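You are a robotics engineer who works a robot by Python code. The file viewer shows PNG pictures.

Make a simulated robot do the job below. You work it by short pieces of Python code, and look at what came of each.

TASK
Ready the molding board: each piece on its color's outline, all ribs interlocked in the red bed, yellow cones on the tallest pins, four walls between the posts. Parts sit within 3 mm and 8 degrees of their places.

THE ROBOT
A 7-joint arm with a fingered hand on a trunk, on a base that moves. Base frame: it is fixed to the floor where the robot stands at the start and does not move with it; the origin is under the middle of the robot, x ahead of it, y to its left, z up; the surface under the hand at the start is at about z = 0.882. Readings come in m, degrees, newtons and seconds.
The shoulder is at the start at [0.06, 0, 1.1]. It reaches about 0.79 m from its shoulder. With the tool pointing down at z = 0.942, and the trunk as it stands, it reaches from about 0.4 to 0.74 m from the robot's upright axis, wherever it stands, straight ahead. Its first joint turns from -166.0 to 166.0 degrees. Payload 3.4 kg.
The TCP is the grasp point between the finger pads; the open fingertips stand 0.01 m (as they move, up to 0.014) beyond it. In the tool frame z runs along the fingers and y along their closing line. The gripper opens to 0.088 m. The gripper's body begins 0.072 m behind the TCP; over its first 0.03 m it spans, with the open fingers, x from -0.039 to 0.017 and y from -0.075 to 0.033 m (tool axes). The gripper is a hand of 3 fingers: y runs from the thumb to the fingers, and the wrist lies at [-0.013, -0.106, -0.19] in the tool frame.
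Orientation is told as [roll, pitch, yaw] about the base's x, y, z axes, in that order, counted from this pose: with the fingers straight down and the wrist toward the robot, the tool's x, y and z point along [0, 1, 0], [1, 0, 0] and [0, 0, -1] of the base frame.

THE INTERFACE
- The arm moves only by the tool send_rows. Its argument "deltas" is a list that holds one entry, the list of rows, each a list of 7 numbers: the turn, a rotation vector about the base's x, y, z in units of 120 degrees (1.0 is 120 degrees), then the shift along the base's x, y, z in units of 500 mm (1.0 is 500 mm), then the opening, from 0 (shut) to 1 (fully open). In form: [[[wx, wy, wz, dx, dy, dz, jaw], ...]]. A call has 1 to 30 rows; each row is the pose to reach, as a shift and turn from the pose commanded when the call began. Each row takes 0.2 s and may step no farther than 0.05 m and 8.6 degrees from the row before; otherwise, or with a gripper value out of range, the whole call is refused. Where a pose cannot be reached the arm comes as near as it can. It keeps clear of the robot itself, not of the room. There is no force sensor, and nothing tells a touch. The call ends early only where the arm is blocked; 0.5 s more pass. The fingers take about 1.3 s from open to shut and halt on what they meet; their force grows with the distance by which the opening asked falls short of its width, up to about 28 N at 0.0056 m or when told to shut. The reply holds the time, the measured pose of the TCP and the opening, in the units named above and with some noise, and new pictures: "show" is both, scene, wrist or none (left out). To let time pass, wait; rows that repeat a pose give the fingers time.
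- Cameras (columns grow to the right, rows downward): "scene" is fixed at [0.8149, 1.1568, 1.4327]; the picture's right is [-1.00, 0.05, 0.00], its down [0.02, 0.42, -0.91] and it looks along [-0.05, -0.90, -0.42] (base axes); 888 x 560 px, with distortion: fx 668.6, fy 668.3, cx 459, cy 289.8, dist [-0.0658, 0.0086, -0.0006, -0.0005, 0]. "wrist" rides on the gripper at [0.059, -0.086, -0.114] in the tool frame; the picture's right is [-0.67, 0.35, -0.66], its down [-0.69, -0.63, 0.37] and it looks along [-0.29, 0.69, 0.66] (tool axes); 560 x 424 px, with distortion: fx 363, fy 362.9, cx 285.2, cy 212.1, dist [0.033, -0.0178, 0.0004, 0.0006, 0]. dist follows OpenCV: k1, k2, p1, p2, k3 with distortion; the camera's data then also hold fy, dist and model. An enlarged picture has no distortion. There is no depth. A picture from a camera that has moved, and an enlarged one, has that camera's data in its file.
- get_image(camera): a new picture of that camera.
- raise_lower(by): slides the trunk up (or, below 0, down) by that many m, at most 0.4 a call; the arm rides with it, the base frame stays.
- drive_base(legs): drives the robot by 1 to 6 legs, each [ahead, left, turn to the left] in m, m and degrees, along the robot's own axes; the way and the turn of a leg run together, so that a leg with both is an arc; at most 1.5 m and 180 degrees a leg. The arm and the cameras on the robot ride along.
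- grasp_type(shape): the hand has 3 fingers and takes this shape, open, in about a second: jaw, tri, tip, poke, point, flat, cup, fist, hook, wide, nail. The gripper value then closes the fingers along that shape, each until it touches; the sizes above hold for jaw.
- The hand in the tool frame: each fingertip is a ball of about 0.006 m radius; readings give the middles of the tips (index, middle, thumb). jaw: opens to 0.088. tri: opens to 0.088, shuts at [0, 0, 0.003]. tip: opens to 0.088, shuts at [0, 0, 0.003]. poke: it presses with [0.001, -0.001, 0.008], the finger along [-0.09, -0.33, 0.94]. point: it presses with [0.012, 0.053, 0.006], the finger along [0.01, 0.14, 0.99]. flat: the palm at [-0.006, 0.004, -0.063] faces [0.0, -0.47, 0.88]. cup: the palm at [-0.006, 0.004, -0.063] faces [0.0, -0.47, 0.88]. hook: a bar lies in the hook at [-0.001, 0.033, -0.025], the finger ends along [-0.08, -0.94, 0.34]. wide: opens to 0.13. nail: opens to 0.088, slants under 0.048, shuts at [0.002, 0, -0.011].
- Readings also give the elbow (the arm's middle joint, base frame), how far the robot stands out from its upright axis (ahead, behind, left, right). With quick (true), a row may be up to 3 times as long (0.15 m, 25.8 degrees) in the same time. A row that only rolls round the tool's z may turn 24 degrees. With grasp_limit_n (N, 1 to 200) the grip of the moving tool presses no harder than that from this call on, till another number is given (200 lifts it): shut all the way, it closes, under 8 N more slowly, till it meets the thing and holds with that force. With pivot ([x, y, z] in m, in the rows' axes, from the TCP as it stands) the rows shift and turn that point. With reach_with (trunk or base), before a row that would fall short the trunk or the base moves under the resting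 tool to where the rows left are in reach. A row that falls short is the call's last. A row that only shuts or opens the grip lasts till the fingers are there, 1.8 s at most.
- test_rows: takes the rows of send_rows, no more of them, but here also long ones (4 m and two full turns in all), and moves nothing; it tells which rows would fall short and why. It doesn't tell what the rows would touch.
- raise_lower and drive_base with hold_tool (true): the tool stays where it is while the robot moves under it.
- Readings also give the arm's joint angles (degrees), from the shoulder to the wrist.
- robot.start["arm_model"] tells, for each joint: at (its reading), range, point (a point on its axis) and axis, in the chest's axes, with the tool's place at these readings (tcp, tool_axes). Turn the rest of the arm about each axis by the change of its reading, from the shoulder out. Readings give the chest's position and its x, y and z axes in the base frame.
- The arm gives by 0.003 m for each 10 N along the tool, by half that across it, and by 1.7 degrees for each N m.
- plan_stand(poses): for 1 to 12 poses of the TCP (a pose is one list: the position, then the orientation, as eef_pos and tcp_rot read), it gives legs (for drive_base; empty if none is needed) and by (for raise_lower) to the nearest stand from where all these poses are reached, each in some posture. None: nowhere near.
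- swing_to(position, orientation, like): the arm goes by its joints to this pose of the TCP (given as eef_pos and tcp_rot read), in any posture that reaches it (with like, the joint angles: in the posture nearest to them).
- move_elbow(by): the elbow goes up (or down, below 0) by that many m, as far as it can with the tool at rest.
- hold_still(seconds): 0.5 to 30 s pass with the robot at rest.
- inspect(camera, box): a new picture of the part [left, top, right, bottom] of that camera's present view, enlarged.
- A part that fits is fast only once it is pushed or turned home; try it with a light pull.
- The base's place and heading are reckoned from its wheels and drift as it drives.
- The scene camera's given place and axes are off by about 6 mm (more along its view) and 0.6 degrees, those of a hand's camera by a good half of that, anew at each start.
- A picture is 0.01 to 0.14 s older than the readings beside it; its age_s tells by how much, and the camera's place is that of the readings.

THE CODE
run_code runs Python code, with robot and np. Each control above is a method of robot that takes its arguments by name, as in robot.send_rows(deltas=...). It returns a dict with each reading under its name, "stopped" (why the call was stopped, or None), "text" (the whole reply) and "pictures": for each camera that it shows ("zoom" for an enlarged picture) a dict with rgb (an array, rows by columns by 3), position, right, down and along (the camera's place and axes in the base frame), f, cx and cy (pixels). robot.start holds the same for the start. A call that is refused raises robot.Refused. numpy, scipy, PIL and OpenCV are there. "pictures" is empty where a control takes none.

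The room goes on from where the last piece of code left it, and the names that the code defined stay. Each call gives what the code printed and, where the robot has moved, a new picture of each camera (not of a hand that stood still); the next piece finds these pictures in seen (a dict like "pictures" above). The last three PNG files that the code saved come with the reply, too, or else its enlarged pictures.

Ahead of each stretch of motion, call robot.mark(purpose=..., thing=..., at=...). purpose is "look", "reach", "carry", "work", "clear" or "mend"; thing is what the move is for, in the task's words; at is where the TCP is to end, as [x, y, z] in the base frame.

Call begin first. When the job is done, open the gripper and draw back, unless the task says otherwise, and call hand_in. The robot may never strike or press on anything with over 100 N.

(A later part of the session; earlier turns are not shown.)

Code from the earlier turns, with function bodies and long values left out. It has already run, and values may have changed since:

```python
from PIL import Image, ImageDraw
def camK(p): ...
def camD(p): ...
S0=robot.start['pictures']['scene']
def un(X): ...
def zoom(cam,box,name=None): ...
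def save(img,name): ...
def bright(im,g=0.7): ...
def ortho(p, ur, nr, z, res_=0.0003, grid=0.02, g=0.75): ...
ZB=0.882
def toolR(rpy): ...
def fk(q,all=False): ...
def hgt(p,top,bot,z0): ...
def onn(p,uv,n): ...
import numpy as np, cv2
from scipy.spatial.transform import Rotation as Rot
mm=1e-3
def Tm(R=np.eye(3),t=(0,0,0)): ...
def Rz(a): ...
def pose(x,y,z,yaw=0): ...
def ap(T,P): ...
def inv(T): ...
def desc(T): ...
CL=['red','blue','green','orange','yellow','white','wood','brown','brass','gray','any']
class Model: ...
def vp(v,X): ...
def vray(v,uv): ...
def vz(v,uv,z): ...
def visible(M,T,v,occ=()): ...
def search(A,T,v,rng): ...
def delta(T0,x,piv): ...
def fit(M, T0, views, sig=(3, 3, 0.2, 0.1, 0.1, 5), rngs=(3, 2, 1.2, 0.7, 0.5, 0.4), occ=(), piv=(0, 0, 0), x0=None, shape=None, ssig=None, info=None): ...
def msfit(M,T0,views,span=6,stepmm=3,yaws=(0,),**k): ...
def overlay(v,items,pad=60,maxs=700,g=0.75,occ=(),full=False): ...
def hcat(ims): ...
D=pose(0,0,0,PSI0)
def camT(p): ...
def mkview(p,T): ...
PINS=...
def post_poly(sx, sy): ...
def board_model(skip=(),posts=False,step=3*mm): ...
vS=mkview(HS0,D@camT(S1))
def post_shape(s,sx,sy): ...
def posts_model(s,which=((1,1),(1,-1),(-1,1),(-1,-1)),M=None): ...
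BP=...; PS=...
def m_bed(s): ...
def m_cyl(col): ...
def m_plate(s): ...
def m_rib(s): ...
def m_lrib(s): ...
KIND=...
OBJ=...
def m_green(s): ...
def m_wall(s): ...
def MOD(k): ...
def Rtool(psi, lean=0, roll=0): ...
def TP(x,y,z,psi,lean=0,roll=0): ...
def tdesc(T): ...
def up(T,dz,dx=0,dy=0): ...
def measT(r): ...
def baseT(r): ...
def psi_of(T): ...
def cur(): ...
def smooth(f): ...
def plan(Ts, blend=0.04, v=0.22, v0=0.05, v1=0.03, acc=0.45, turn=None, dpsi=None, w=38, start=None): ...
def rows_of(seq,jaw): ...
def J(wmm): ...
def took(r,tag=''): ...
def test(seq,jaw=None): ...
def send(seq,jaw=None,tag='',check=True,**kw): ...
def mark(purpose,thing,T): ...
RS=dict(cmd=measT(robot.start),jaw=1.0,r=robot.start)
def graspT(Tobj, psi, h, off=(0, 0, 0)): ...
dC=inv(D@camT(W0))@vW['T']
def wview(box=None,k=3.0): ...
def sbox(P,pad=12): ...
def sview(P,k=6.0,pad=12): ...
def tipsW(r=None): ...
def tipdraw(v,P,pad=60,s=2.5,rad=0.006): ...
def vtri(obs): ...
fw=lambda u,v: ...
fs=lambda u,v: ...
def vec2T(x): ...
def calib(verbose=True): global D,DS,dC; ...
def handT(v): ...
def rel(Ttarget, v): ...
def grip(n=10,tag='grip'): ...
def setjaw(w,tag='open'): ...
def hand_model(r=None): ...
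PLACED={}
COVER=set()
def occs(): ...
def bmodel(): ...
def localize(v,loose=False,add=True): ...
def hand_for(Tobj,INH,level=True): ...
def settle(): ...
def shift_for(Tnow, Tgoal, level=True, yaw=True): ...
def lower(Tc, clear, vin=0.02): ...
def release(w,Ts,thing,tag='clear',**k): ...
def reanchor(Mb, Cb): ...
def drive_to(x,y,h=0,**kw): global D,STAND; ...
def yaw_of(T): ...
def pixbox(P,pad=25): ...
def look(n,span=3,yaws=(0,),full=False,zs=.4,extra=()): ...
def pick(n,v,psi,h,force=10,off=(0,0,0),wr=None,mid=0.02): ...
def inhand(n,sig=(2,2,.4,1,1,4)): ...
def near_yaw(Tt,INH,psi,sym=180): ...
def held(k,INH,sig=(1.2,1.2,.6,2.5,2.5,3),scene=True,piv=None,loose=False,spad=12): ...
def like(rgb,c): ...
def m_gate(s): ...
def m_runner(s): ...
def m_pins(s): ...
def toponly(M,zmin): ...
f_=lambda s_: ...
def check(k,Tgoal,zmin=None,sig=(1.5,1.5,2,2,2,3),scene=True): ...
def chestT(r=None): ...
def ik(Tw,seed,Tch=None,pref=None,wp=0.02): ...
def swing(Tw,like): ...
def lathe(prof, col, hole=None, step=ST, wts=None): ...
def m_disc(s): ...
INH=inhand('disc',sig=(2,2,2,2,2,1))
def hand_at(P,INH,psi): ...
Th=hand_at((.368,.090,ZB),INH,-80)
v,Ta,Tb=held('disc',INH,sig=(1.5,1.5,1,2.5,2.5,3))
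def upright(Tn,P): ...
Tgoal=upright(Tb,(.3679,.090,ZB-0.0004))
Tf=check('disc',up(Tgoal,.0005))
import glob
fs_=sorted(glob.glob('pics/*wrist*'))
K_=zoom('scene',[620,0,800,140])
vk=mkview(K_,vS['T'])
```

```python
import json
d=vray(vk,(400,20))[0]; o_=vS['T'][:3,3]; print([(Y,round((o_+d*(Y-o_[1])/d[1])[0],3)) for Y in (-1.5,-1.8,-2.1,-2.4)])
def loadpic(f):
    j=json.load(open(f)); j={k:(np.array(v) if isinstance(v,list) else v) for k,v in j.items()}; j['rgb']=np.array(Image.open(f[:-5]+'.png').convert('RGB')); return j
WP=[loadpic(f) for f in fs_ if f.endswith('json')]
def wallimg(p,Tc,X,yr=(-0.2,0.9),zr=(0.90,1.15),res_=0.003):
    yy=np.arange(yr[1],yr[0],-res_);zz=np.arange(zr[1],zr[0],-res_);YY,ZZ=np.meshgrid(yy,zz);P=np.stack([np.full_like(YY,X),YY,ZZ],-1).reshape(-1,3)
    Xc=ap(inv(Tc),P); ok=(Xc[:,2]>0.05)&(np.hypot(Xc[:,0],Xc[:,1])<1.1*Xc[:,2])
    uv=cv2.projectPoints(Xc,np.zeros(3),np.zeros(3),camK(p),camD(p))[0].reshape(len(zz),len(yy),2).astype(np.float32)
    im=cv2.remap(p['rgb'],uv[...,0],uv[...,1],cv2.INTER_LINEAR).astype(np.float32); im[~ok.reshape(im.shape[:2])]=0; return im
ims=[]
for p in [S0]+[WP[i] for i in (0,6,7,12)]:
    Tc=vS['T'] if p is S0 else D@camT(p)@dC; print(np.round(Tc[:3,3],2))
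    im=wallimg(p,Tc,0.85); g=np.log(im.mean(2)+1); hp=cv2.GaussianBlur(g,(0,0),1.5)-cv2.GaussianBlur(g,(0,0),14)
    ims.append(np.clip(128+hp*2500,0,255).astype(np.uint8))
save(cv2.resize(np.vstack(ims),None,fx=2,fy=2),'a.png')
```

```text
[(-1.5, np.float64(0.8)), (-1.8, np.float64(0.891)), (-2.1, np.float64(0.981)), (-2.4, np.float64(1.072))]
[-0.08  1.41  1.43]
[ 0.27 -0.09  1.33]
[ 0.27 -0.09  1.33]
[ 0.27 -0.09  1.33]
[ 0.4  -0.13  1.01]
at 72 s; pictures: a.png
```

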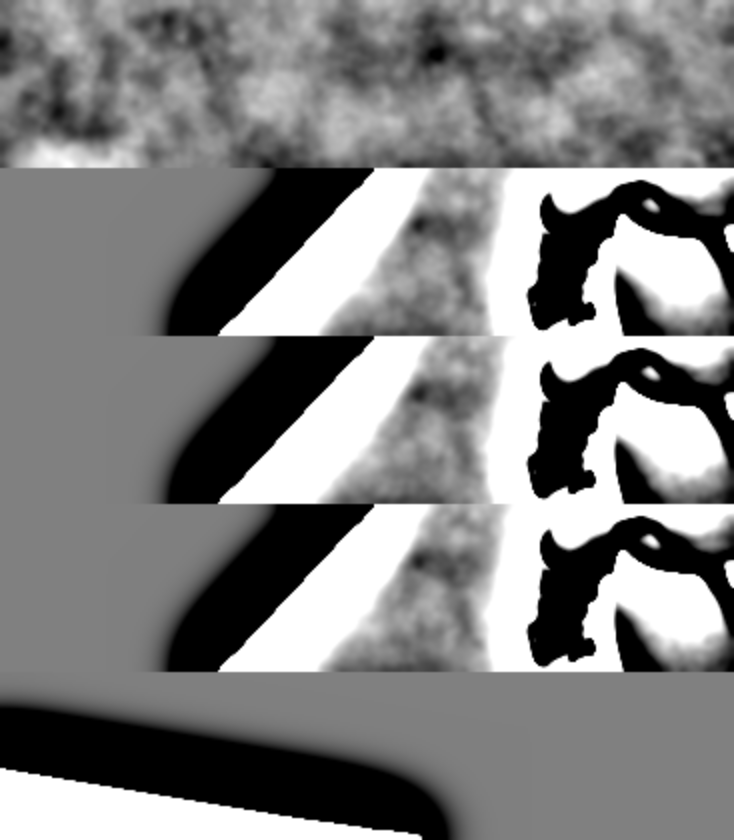

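```python
T_=up(cur(),0.10); T_[:3,:3]=Rtool(psi_of(cur()))
release(70,[T_],'orange disc',v0=0.04,v1=0.08,turn=(0.03,0))
Tg=graspT(OBJ['runner'][1],yaw_of(OBJ['runner'][1]),0.0085)
mark('reach','white bar (runner)',Tg)
drive_to(0.062,0.77)
seq=plan([up(Tg,0.125,-0.01),up(Tg,0.075)],blend=0.05,turn=(0,0.04))
print(test(plan([Tg])))
send(seq,J(32),tag='hover')
v=look('runner',span=6,full=True)
```

```text
clear t=74.4 (367.3, 89.5, 994.9) roll 0.18 lean -0.32 psi -79.88 w=68.8 err [-1.7 -0.4  0.8] [ 0.4 -0.1  0. ] q [-88, 15, -123, 139, -32, 26, 73] 
drive t=77.4 (372.0, 528.5, 996.2) roll 0.08 lean -0.22 psi -79.98 w=68.8 err [-0.7 -0.1  0.8] [ 0.2 -0.   0. ] q [-88, 15, -123, 139, -32, 27, 73] 
  base (65.7, 766.5, 0.8) mm tilt 0.02 0.02 yaw 0.12
True
hover t=81.5 (786.2, 785.2, 945.8) roll -0.08 lean -0.32 psi -1.48 w=33.8 err [ 1.   1.2 -1.3] [-0.1  0.3  0.1] q [-160, -76, -114, 42, -78, 51, 25] 
runner (786.7, 781.1, 860.8) mm tilt 0.00 -0.01 yaw -1.71 moved [ 2.1 -1.5  0.2] [(340, 235, 0.07)] [0.16 0.17 0.34 0.05 0.05 0.04]
at 81 s; pictures: scene, wrist, a.png
```

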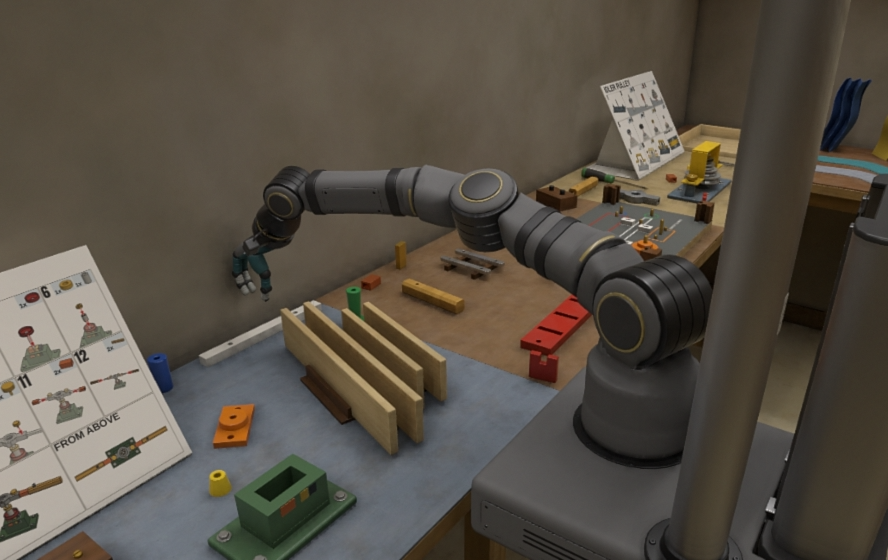

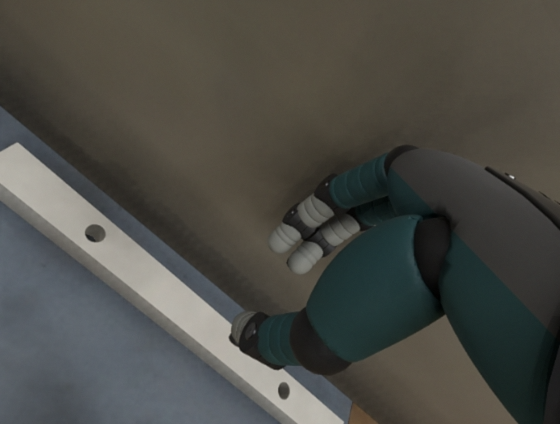

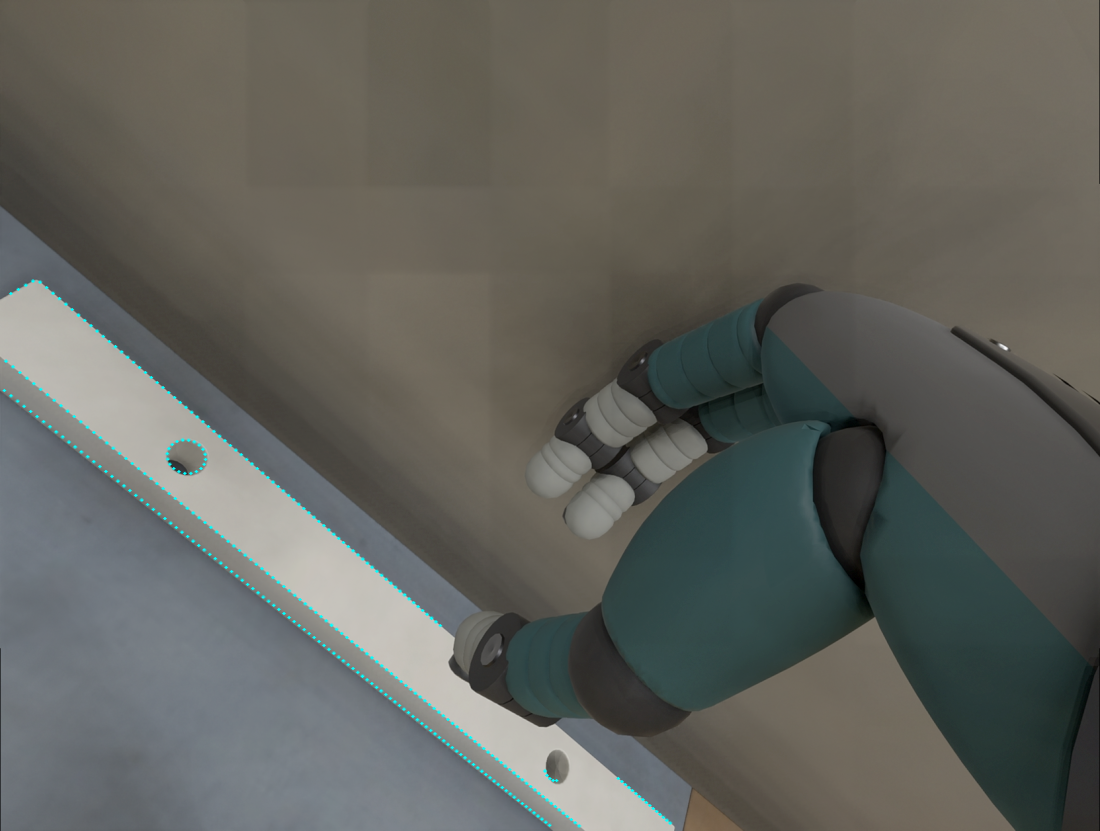

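```python
INH=pick('runner',v,yaw_of(OBJ['runner'][1]),0.0085,18,wr=(10,22),mid=0.05)
save(RS['ingrip'],'a.png')
```

```text
down t=83.1 (785.8, 782.7, 874.3) roll -0.08 lean -0.32 psi -1.48 w=33.8 err [-0.1  1.4  0. ] [-0.1  0.3  0.4] q [-161, -83, -118, 42, -81, 44, 28] 
grip t=84.6 (785.5, 782.6, 874.2) roll -0.08 lean -0.32 psi -1.48 w=16.9 err [-0.4  1.3 -0.1] [-0.1  0.3  0.4] q [-161, -83, -118, 42, -81, 44, 28] 
  tips [[5.2, 11.7, 3.1], [-8.7, 11.9, 2.6], [-0.5, -17.1, 2.5]]
in hand (784.9, 781.0, 860.8) mm tilt 0.08 -0.25 yaw -2.20 [(243, 181, 0.06)] | (-2.1, -0.9, 12.4) mm tilt -179.92 0.55 yaw 90.71
at 85 s; pictures: scene, wrist, a.png
```

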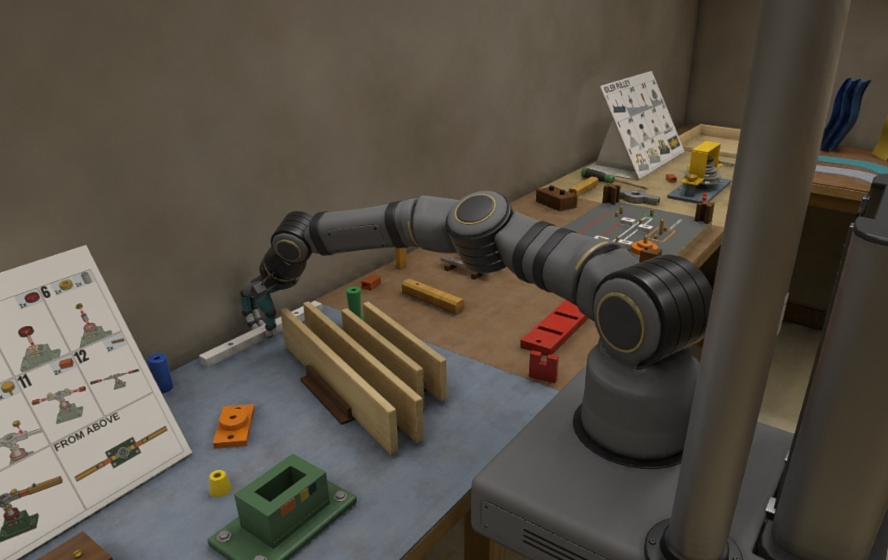

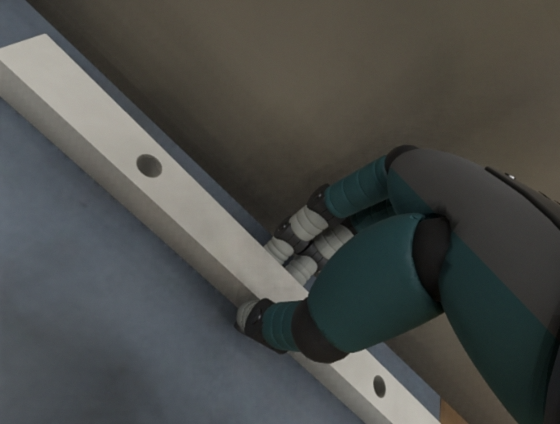

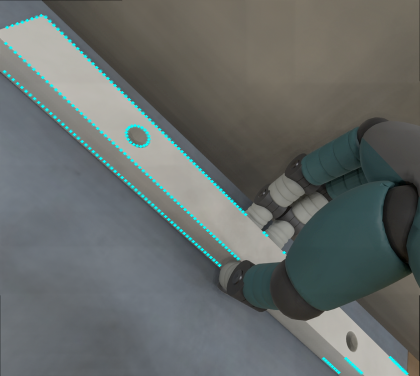

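```python
Tt=near_yaw(pose(.439,.001,ZB,0),INH,0); Th=hand_for(Tt,INH); print(tdesc(Th))
mark('carry','white bar (runner) to its white outline',Th)
C_=cur(); T_=up(C_,0.125,-0.13); T_[:3,:3]=Th[:3,:3]
send(plan([up(C_,0.125),T_],blend=0.04,v1=0.08,turn=(0.06,0)),tag='lift')
drive_to(0.06,0.21)
send(plan([up(Th,0.10),up(Th,0.02)],blend=0.05),tag='carry')
v,Ta,Tb=held('runner',INH,sig=(2,2,1.5,3,3,2),loose=3)
```

```text
(439.9, 3.1, 894.4) roll 0.00 lean -0.00 psi 0.71
lift t=86.7 (652.1, 782.4, 998.8) roll 0.12 lean -0.02 psi 0.62 w=13.4 err [-3.8  1.1 -0.4] [ 0.1  0.  -0.1] q [-130, -48, -109, 96, -75, 42, 47] 
drive t=89.9 (648.3, 235.5, 998.9) roll 0.22 lean -0.12 psi 0.32 w=14.0 err [0.5 0.5 0.3] [ 0.2  0.1 -0.1] q [-130, -48, -109, 96, -75, 42, 47] 
  base (59.3, 222.3, 0.6) mm tilt 0.02 0.02 yaw -0.38
carry t=93.5 (439.0, 3.0, 914.7) roll 0.32 lean -0.12 psi 0.92 w=13.2 err [-0.9 -0.2  0.3] [0.3 0.1 0.2] q [-64, -61, -99, 127, -74, 29, 6] 
board fix [5.   0.74 0.77] [-0.02  0.11  0.68] [(709, 361, 0.12)] sd [0.07 0.11 0.15 0.05 0.07 0.04]
dC [ 0.2  -1.39 -2.16] [ 0.24 -0.14 -0.17] z 0.55 D (6.2, -3.8, 0.5) mm tilt 0.03 0.01 yaw 39.10 last res [-0.    0.   -0.67  0.02 -0.1  -0.   -0.39  0.95 -0.26]
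wrist (442.7, 1.5, 902.0) mm tilt 0.77 -0.64 yaw 0.75 [(242, 162, 0.17)] [0.96 0.34 1.24 0.65 1.02 0.51] shift [ 0.1 -0.3  0.2]
both  (442.4, 1.7, 902.3) mm tilt 1.06 -0.29 yaw 1.01 [(244, 174, 0.07), (322, 190, 0.17)] [0.35 0.15 0.38 0.2  0.29 0.18]
at 93 s; pictures: scene, wrist, a.png
```

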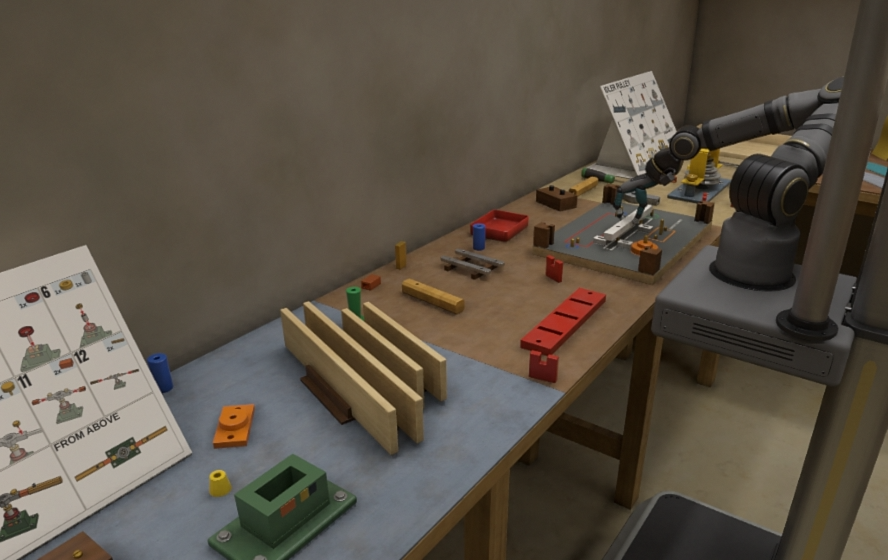

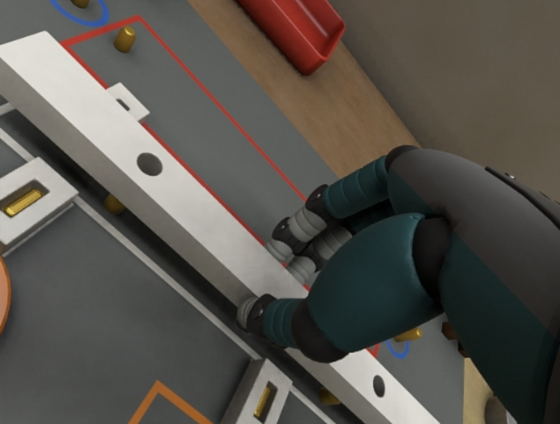

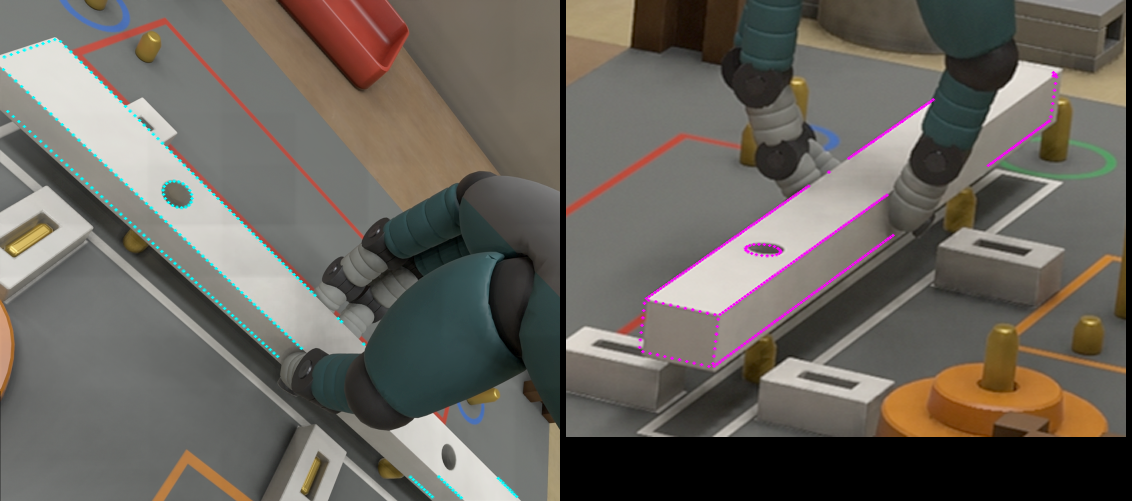

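```python
def hand_model(r=None):
    tp=np.array((r or RS['r'])['fingertips']); M=Model(); C=lambda a,b,rr:M.solids.append(('c',np.array(a,float),np.array(b,float),rr))
    t=tp[2]; k1=t+[0,-0.008,-0.016]; k2=np.array([0.0,-0.032+0.3*(t[1]+.014),-0.040]); k3=np.array([0.0,-0.021,-0.074])
    C(t,k1,0.0065);C(k1,k2,0.0075);C(k2,(k2+k3)/2,0.009);C(0.7*k2+0.3*k3,k3,0.011)
    for t,xx in ((tp[0],0.012),(tp[1],-0.015)):
        k1=t+[0.25*(xx-t[0]),0.009,-0.011];k2=np.array([xx,t[1]*0.6+0.017,-0.034]);C(t,k1,0.0065);C(k1,k2,0.007);C(k2,(xx,0.013,-0.070),0.007)
    C((0,0.005,-0.078),(-0.005,-0.04,-0.108),0.017)
    return M
s=RS['s']; v['occ']=[(hand_model(),handT(v),0.7*mm)]; s['occ']=v['occ']
o=fit(m_runner,Tb,[v,s],sig=(2,2,2,3,3,2),shape=KIND['runner'][1],ssig=np.array([1,.5,.7,.01,.2])*mm,rngs=(1.2,.8,.5,.4),occ=occs()); print(desc(o['T']),o['shape']/mm,o['stats'],np.round(o['sd'],2))
for k in (-1,1): print('hole',ap(o['T'],(0,k*.07,0))/mm)
save(hcat([overlay(v,[(m_runner(o['shape']),o['T'],(0,255,255))],pad=20,maxs=900),overlay(s,[(m_runner(o['shape']),o['T'],(255,0,255))],pad=20,maxs=700)]),'a.png')
```

```text
(441.6, 1.4, 901.5) mm tilt 0.76 0.51 yaw 0.75 [248.0984  20.205   15.4651  70.0001   4.569 ] [(324, 322, 0.08), (386, 369, 0.12)] [0.13 0.2  0.18 0.07 0.47 0.06]
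hole [442.533  -68.586  900.5731]
hole [440.7185  71.3899 902.4297]
at 93 s; pictures: a.png
```

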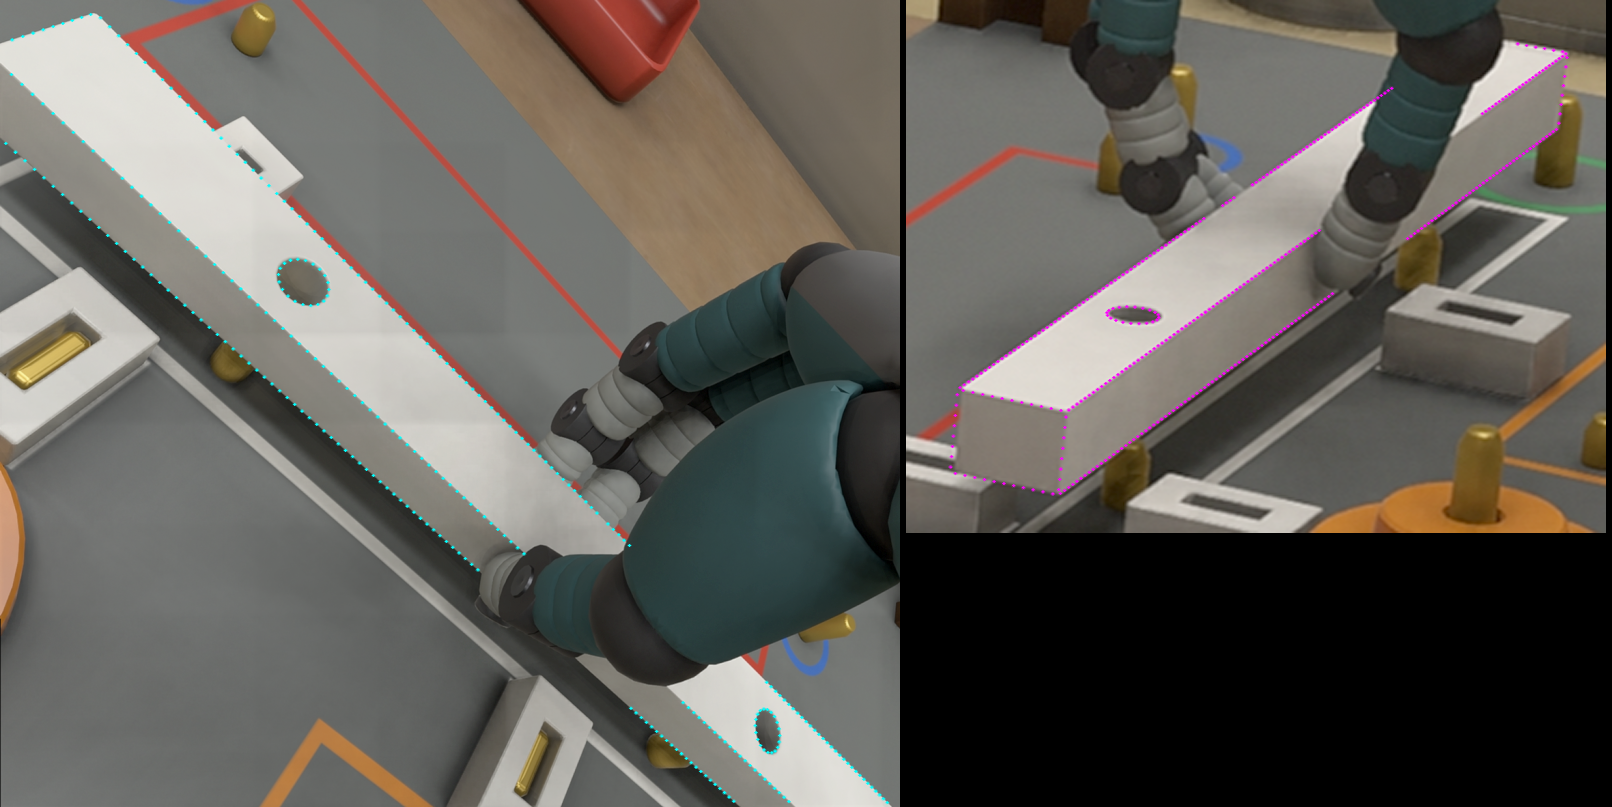

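```python
KIND['runner'][1]=np.array([248,20.1,15.7,70,4.55])*mm
o=fit(MOD('runner'),o['T'],[v,s],sig=(2,2,2,3,3,2),rngs=(.8,.5,.4),occ=occs()); Tb=o['T']; print(desc(Tb))
INH=inv(handT(v))@Tb
Tgoal=pose(.4388,.001,ZB+0.0148,0)
Tc=shift_for(Tb,Tgoal,level=False)
send(plan([Tc],v=0.015,v0=0.015,v1=0.015),tag='align')
v,Ta,Tb=held('runner',INH,sig=(2,2,1.5,2,2,2))
for k in (-1,1): print('hole',ap(Tb,(0,k*.07,0))/mm)
```

```text
(441.7, 1.4, 901.3) mm tilt 0.73 0.30 yaw 0.72
align t=94.2 (440.0, 2.9, 909.9) roll -0.58 lean 0.08 psi 0.80 w=13.2 err [-1.9 -0.7 -0. ] [0.2 0.2 0.1] q [-64, -60, -101, 128, -77, 27, 9] 
board fix [-0.05 -0.73 -0.16] [ 0.1   0.12 -0.11] [(732, 337, 0.11)] sd [0.08 0.1  0.15 0.05 0.07 0.04]
dC [ 0.22 -1.39 -2.15] [ 0.23 -0.15 -0.17] z 0.59 D (6.0, -3.8, 0.6) mm tilt 0.04 0.01 yaw 39.05 last res [ 0.04  0.38  0.2  -0.09 -0.11  0.05 -0.39  0.95 -0.25]
wrist (439.4, 0.9, 897.2) mm tilt -0.11 0.40 yaw -0.10 [(320, 319, 0.05)] [0.13 0.21 0.17 0.19 0.29 0.14] shift [0.  0.1 0. ]
both  (439.7, 0.5, 896.7) mm tilt -0.01 0.07 yaw -0.02 [(317, 301, 0.14), (383, 342, 0.15)] [0.15 0.31 0.17 0.08 0.25 0.07]
hole [439.6307 -69.495  896.7436]
hole [439.689   70.505  896.7244]
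at 94 s; pictures: scene, wrist, a.png
```

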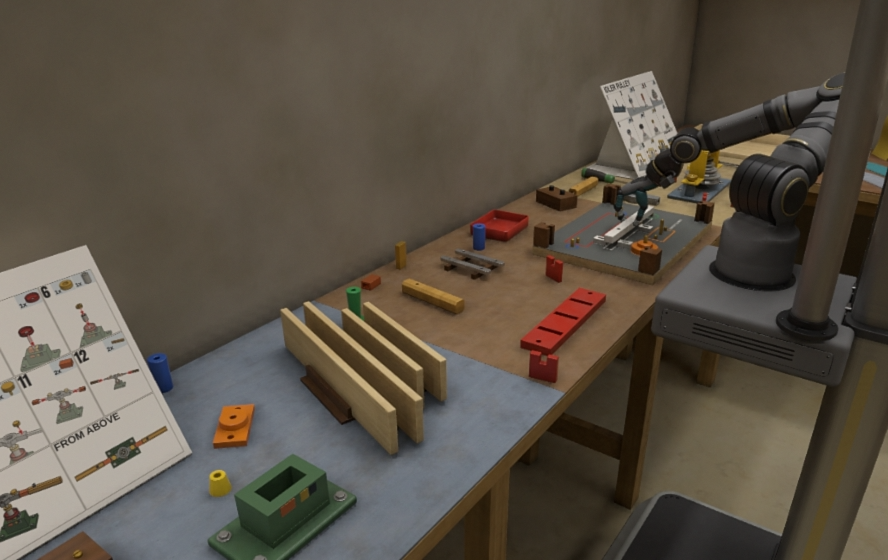

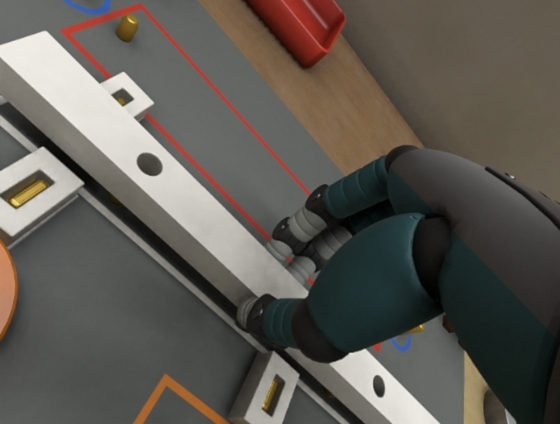

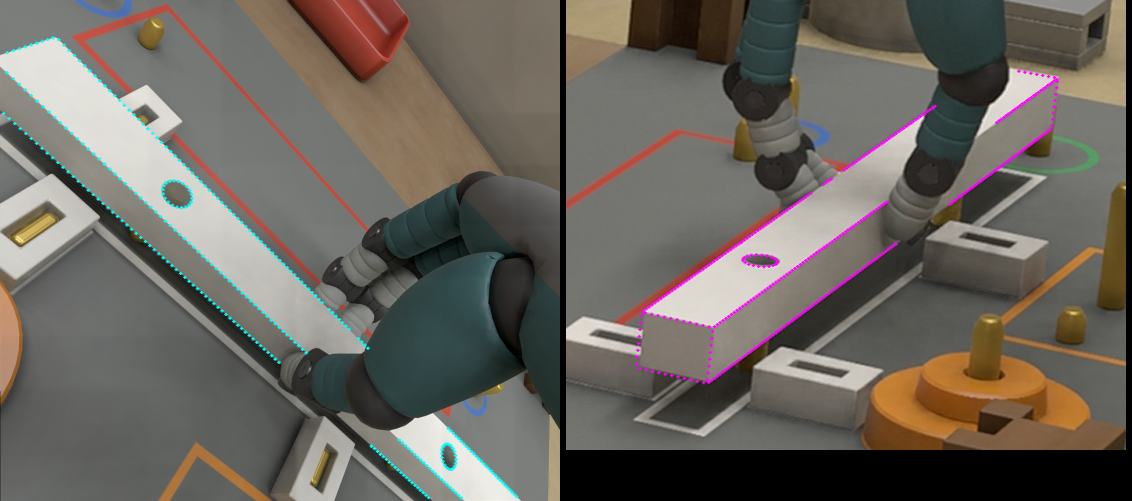

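```python
Tn=pose(.4396,.0007,.8969,-0.04); Tgoal=pose(.4387,.001,ZB-0.0004,-0.04)
def lower(Tc,clear,vin=0.02,n0=1):
    C=cur(); a=up(Tc,clear); seq=plan([a],v=0.05,v0=0.03,v1=0.02)
    if len(seq)<n0: seq=plan([a],v=np.linalg.norm(a[:3,3]-C[:3,3])/(0.2*n0-.01))
    n=int(np.ceil(clear/(vin*0.2))); seq+=[up(Tc,clear*(1-(i+1)/n)) for i in range(n)]
    return send(seq,tag='lower')
lower(shift_for(Tn,Tgoal),0.0142,vin=0.016,n0=1)
Tf=check('runner',up(Tgoal,.0004),0.012)
```

```text
lower t=95.9 (441.5, 2.3, 895.5) roll -0.58 lean 0.07 psi 0.75 w=13.3 err [ 0.4 -1.2  1. ] [0.2 0.2 0.1] q [-66, -59, -104, 128, -80, 24, 11] 
board fix [-0.81  0.34  0.11] [-0.12  0.11 -0.09] [(661, 224, 0.09)] sd [0.11 0.12 0.21 0.08 0.09 0.06]
dC [ 0.23 -1.41 -2.16] [ 0.23 -0.15 -0.18] z 0.61 D (5.8, -3.4, 0.6) mm tilt 0.04 0.02 yaw 39.01 last res [ 0.6  -0.15 -0.07  0.11 -0.1   0.06 -0.39  0.94 -0.27]
check (439.7, 1.6, 882.0) mm tilt -0.01 0.11 yaw -0.19 [(237, 234, 0.09), (233, 206, 0.12)] [0.14 0.14 0.12 0.06 0.29 0.06]
at 96 s; pictures: scene, wrist, a.png
```

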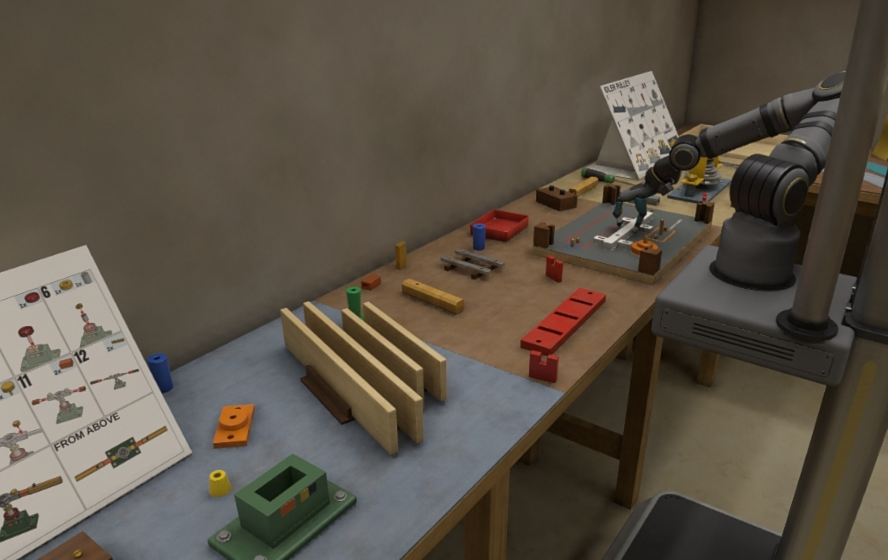

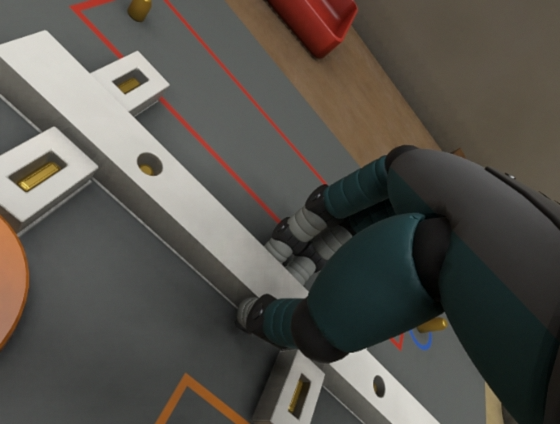

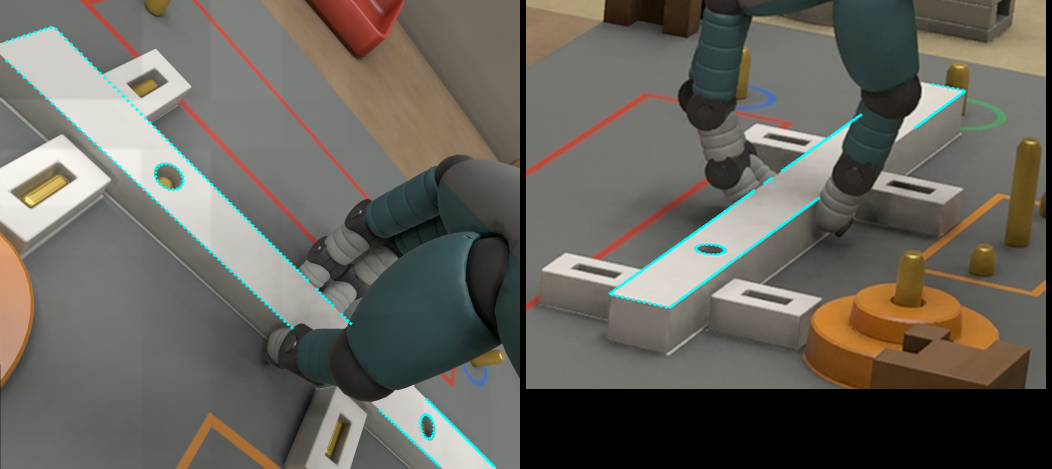

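```python
PLACED['runner']=('runner',Tf); COVER.add('runner')
TOPZ=dict(gate=.009,runner=.012,bed=.012,disc=.009,plate=.008,blue=.003,green=.003,cone=.003,rib=.025,lrib=.02,wall=.05)
def refresh(names,verbose=True):
    # re-measure placed parts with the scene camera (height and tilt held)
    P=np.vstack([ap(PLACED[n][1],MOD(PLACED[n][0]).all(np.array([0,0,1.]))[:,:3]) for n in names]); s=sview(P,pad=4)
    s['occ']=[(hand_model(),cur(),2*mm),(BP,np.eye(4),0)]
    for n in names:
        k,T=PLACED[n]; oc=[(MOD(kk),TT,0.3*mm) for m,(kk,TT) in PLACED.items() if m!=n]
        try: o=fit(toponly(MOD(k),TOPZ[k]),T,[s],sig=(.7,.7,.02,.01,.01,1.5 if k not in('blue','cone','disc','green') else .001),rngs=(1,.7,.5),occ=oc)
        except RuntimeError: continue
        if o['stats'][0][1]>0.6*o['stats'][0][0] and o['stats'][0][1]>30: PLACED[n]=(k,o['T'])
        if verbose: print(' ',n,desc(o['T']),o['stats'])
    return s
def bmodel():
    M=posts_model(PS,M=board_model(skip=COVER,step=2*mm))
    for k,L in PINS.items():
        if k in COVER: continue
        for a,b,h in L:
            hh={12:12.15,18:18.1,35.5:35.2}.get(h)
            if hh: M.fr.append((a*mm,b*mm,ZB,ZB+(hh-3.5)*mm,3.9*mm,3.901*mm,CL.index('brass')))
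    M.solids=[s for s in M.solids if s[0]!='f']+[('f',a*mm,b*mm,ZB,ZB+h*mm,3.9*mm,3.9*mm) for k,L in PINS.items() for a,b,h in L]
    for n,(k,T) in PLACED.items():
        m=MOD(k); A=np.vstack(m.E); A=A[(A[:,2]>TOPZ[k])&(np.abs(A[:,5])<.5)].copy(); A[:,:3]=ap(T,A[:,:3])
        for c in (3,6,9,12,15): A[:,c:c+3]=A[:,c:c+3]@T[:3,:3].T
        A[:,19]*=0.35; M.E.append(A)
    M._a=None; return M
def occs(mg=-0.4): return [(MOD(k),T,mg*mm) for k,T in PLACED.values()]
refresh(['gA','gB','gC','gD','disc','runner'])
vv=dict(RS['v']); o=localize(vv,add=False)
Tg=graspT(OBJ['bed'][1],yaw_of(OBJ['bed'][1]),0.0085)
seq=plan([up(cur(),0.085),up(Tg,0.11),up(Tg,0.05)],blend=0.05,turn=(0.04,0.02)); print(len(seq),test(seq+plan([Tg],start=seq[-1])))
save(overlay(vv,[(bmodel(),np.eye(4),(0,255,255))],occ=occs(),full=True,maxs=900),'a.png')
```

```text
gA (465.4, 100.4, 883.0) mm tilt 0.18 -0.09 yaw 0.64 [(132, 132, 0.07)]
  gB (464.5, -50.7, 882.8) mm tilt 0.02 0.02 yaw 0.39 [(69, 69, 0.05)]
  gC (412.7, 89.9, 882.6) mm tilt -0.03 -0.05 yaw -0.04 [(160, 160, 0.07)]
  gD (412.8, -30.3, 882.7) mm tilt -0.05 -0.24 yaw -0.41 [(110, 110, 0.04)]
  disc (368.1, 89.4, 882.2) mm tilt 0.22 -0.00 yaw -35.18 [(318, 221, 0.2)]
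  runner (439.6, 1.3, 882.0) mm tilt -0.01 0.11 yaw -0.15 [(216, 194, 0.08)]
board fix [-0.01  0.09  0.  ] [0.08 0.01 0.09] [(1402, 841, 0.12)] sd [0.07 0.07 0.12 0.06 0.06 0.05]
TEST: would fall short: row 6, 7, 8, 9, 10, 11, 12, 13, 14, 15, 16, 17, 18 (row 6: joint 4 at its end (1 is at the shoulder); short by 0.033 m and 0.0 degrees; another posture of the arm reaches the last pose; with reach_with the robot looks for a place from which the rows are in reach)
15 False
at 96 s; pictures: scene, wrist, a.png
```

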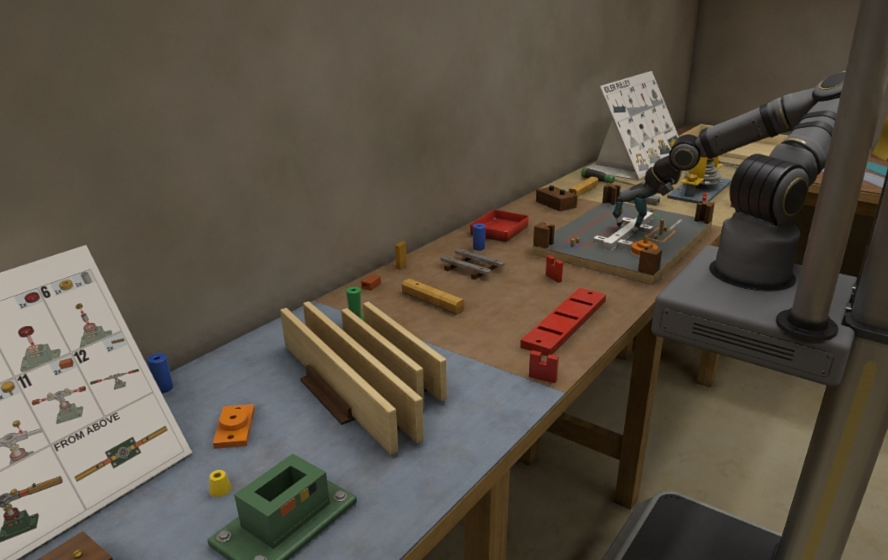

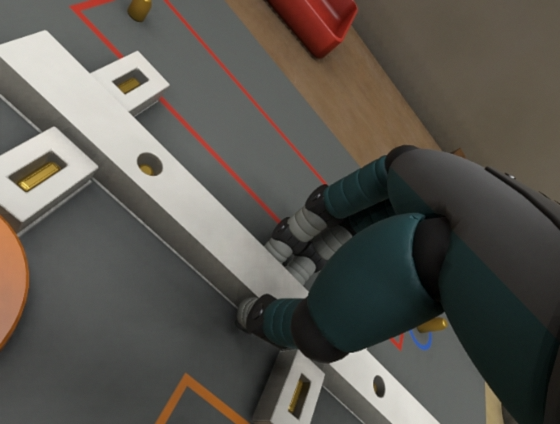

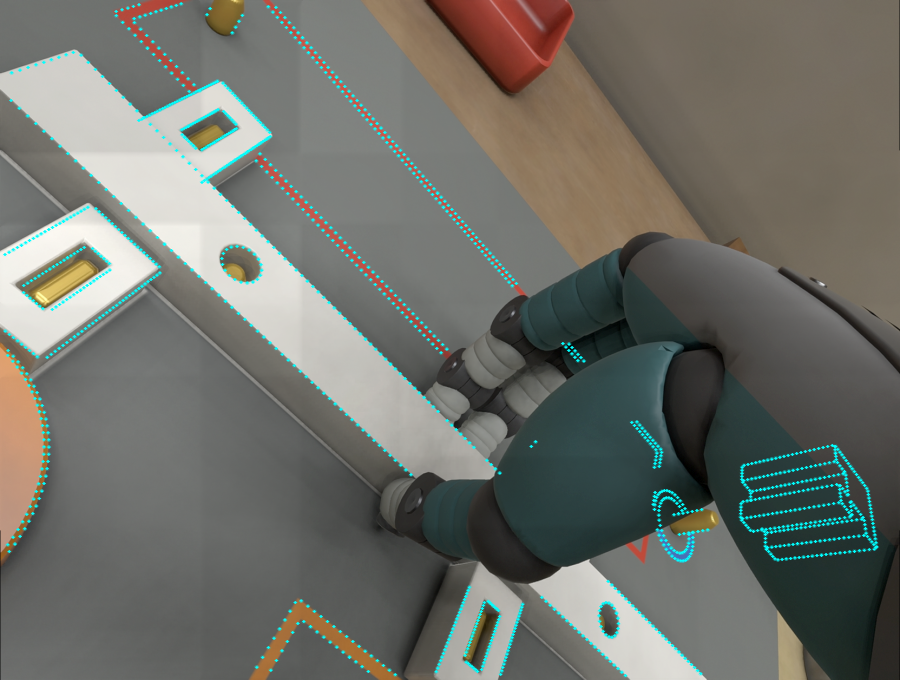

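```python
HANDPOLY=np.array([(383,150),(405,142),(447,150),(502,169),(562,200),(562,426),(520,426),(478,372),(441,314),(400,336),(346,365),(325,373),(298,357),(290,330),(305,289),(333,248),(372,220),(330,212),(328,178)],np.float32)
_visible=visible
def visible(M,T,v,occ=()):
    A,ok=_visible(M,T,v,occ)
    if 'given' in v:
        uv=(vp(v,ap(T,A[:,:3]))-[v['cx'],v['cy']])/v['f']*363*1.004+[285.2,212.1]
        if 'mk' not in RS: RS['mk']=cv2.fillPoly(np.zeros((430,570),np.uint8),[HANDPOLY.astype(np.int32)],1)
        ok&=RS['mk'][np.clip(uv[:,1],0,429).astype(int),np.clip(uv[:,0],0,569).astype(int)]==0
    return A,ok
for n in ('gA','gB','gC','gD'):
    T=PLACED[n][1]; PLACED[n]=('gate',pose(T[0,3],T[1,3],.8828,yaw_of(T)))
refresh(['gA','gB','gC','gD'])
Tm_=TP(.52,.24,.985,1)
seq=plan([up(cur(),0.085),Tm_,up(Tg,0.11),up(Tg,0.05)],blend=[0.05,0.12,0.05],turn=(0.04,0.02)); print(len(seq),test(seq+plan([Tg],start=seq[-1])))
print(ik(Tg,[-50,30,0,130,0,-20,50],wp=0.1), ik(up(Tg,.11),[-50,10,0,130,0,-20,50],wp=0.1))
```

```text
gA (465.4, 100.2, 882.8) mm tilt -0.00 0.00 yaw 0.47 [(133, 133, 0.07)]
  gB (464.4, -50.5, 882.8) mm tilt -0.00 -0.00 yaw 0.34 [(69, 69, 0.05)]
  gC (412.5, 90.6, 882.8) mm tilt -0.00 0.00 yaw -0.30 [(160, 160, 0.07)]
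  gD (412.6, -29.7, 882.8) mm tilt -0.00 -0.00 yaw -0.76 [(110, 110, 0.04)]
16 True
(array([-51.5474,  17.8864,   2.558 , 140.5483,  83.6527, -29.2345, -37.5618]), np.float64(0.02405330289093245)) (array([-45.37  ,  -5.0499,   8.5791, 139.0152, -55.3521,  34.2812,  95.9366]), np.float64(0.008465240035465678))
at 96 s; pictures: scene, wrist, 523_zoom.png
```

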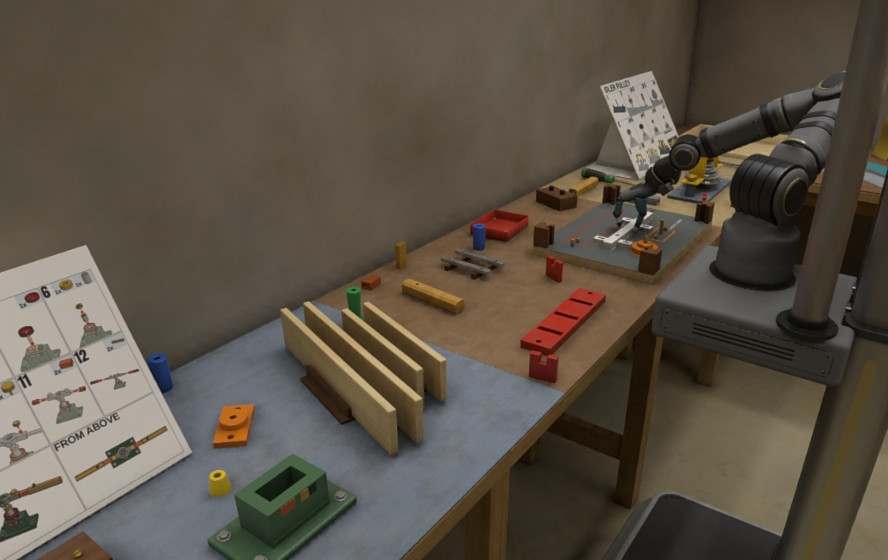

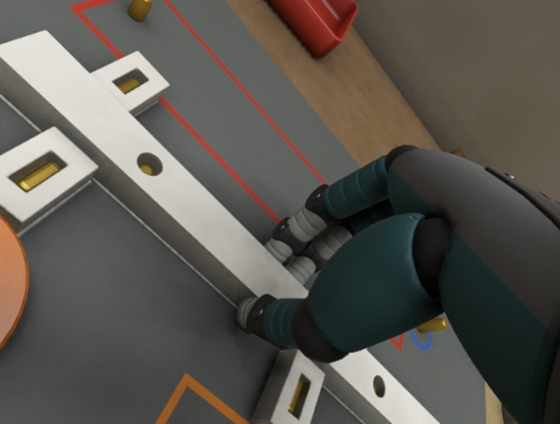

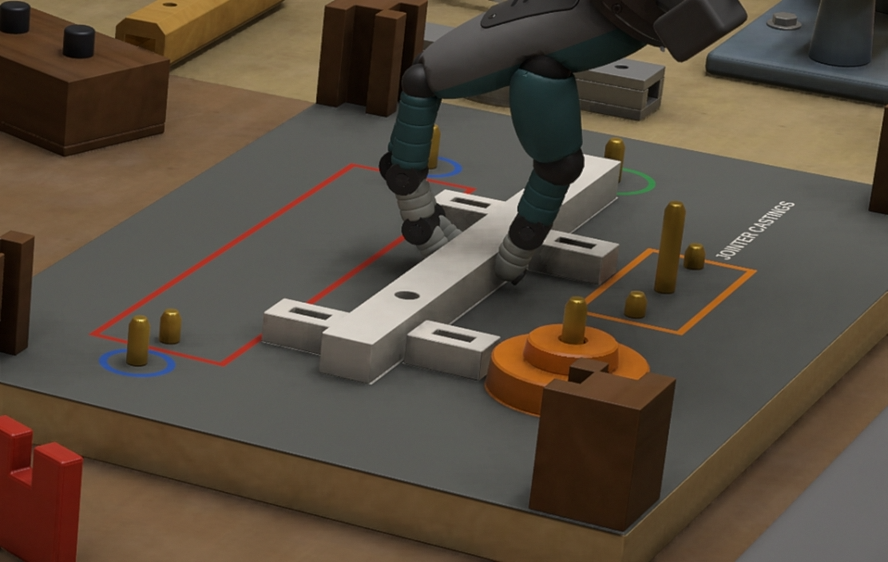

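```python
def leave(w,thing): mark('clear',thing,up(cur(),0.03)); setjaw(w)
def reach(seq,w2,thing,Tg,n1=4):
    mark('reach',thing,Tg); j=RS['jaw']; return send(seq,[j if i<n1 else J(w2) for i in range(len(seq))],tag='hover')
leave(32,'white bar (runner)')
reach(seq,70,'red bed',Tg)
v=look('bed',span=6,full=True)
```

```text
open t=97.3 (441.1, 2.2, 893.4) roll -0.58 lean 0.06 psi 0.71 w=31.4 err [ 0.2 -1.5 -1.1] [0.2 0.2 0.1] q [-66, -59, -104, 128, -81, 24, 11] 
hover t=101.2 (374.0, 443.8, 922.5) roll 0.12 lean -0.14 psi 2.31 w=69.8 err [-2.4  0.6  0.4] [0.1 0.1 0. ] q [-100, 9, -46, 142, -70, 24, 116] 
bed (376.0, 443.7, 861.1) mm tilt 0.00 -0.01 yaw 2.18 moved [0.1 1.9 0.4] [(409, 247, 0.2)] [0.16 0.09 0.23 0.05 0.05 0.07]
at 101 s; pictures: scene, wrist, a.png
```

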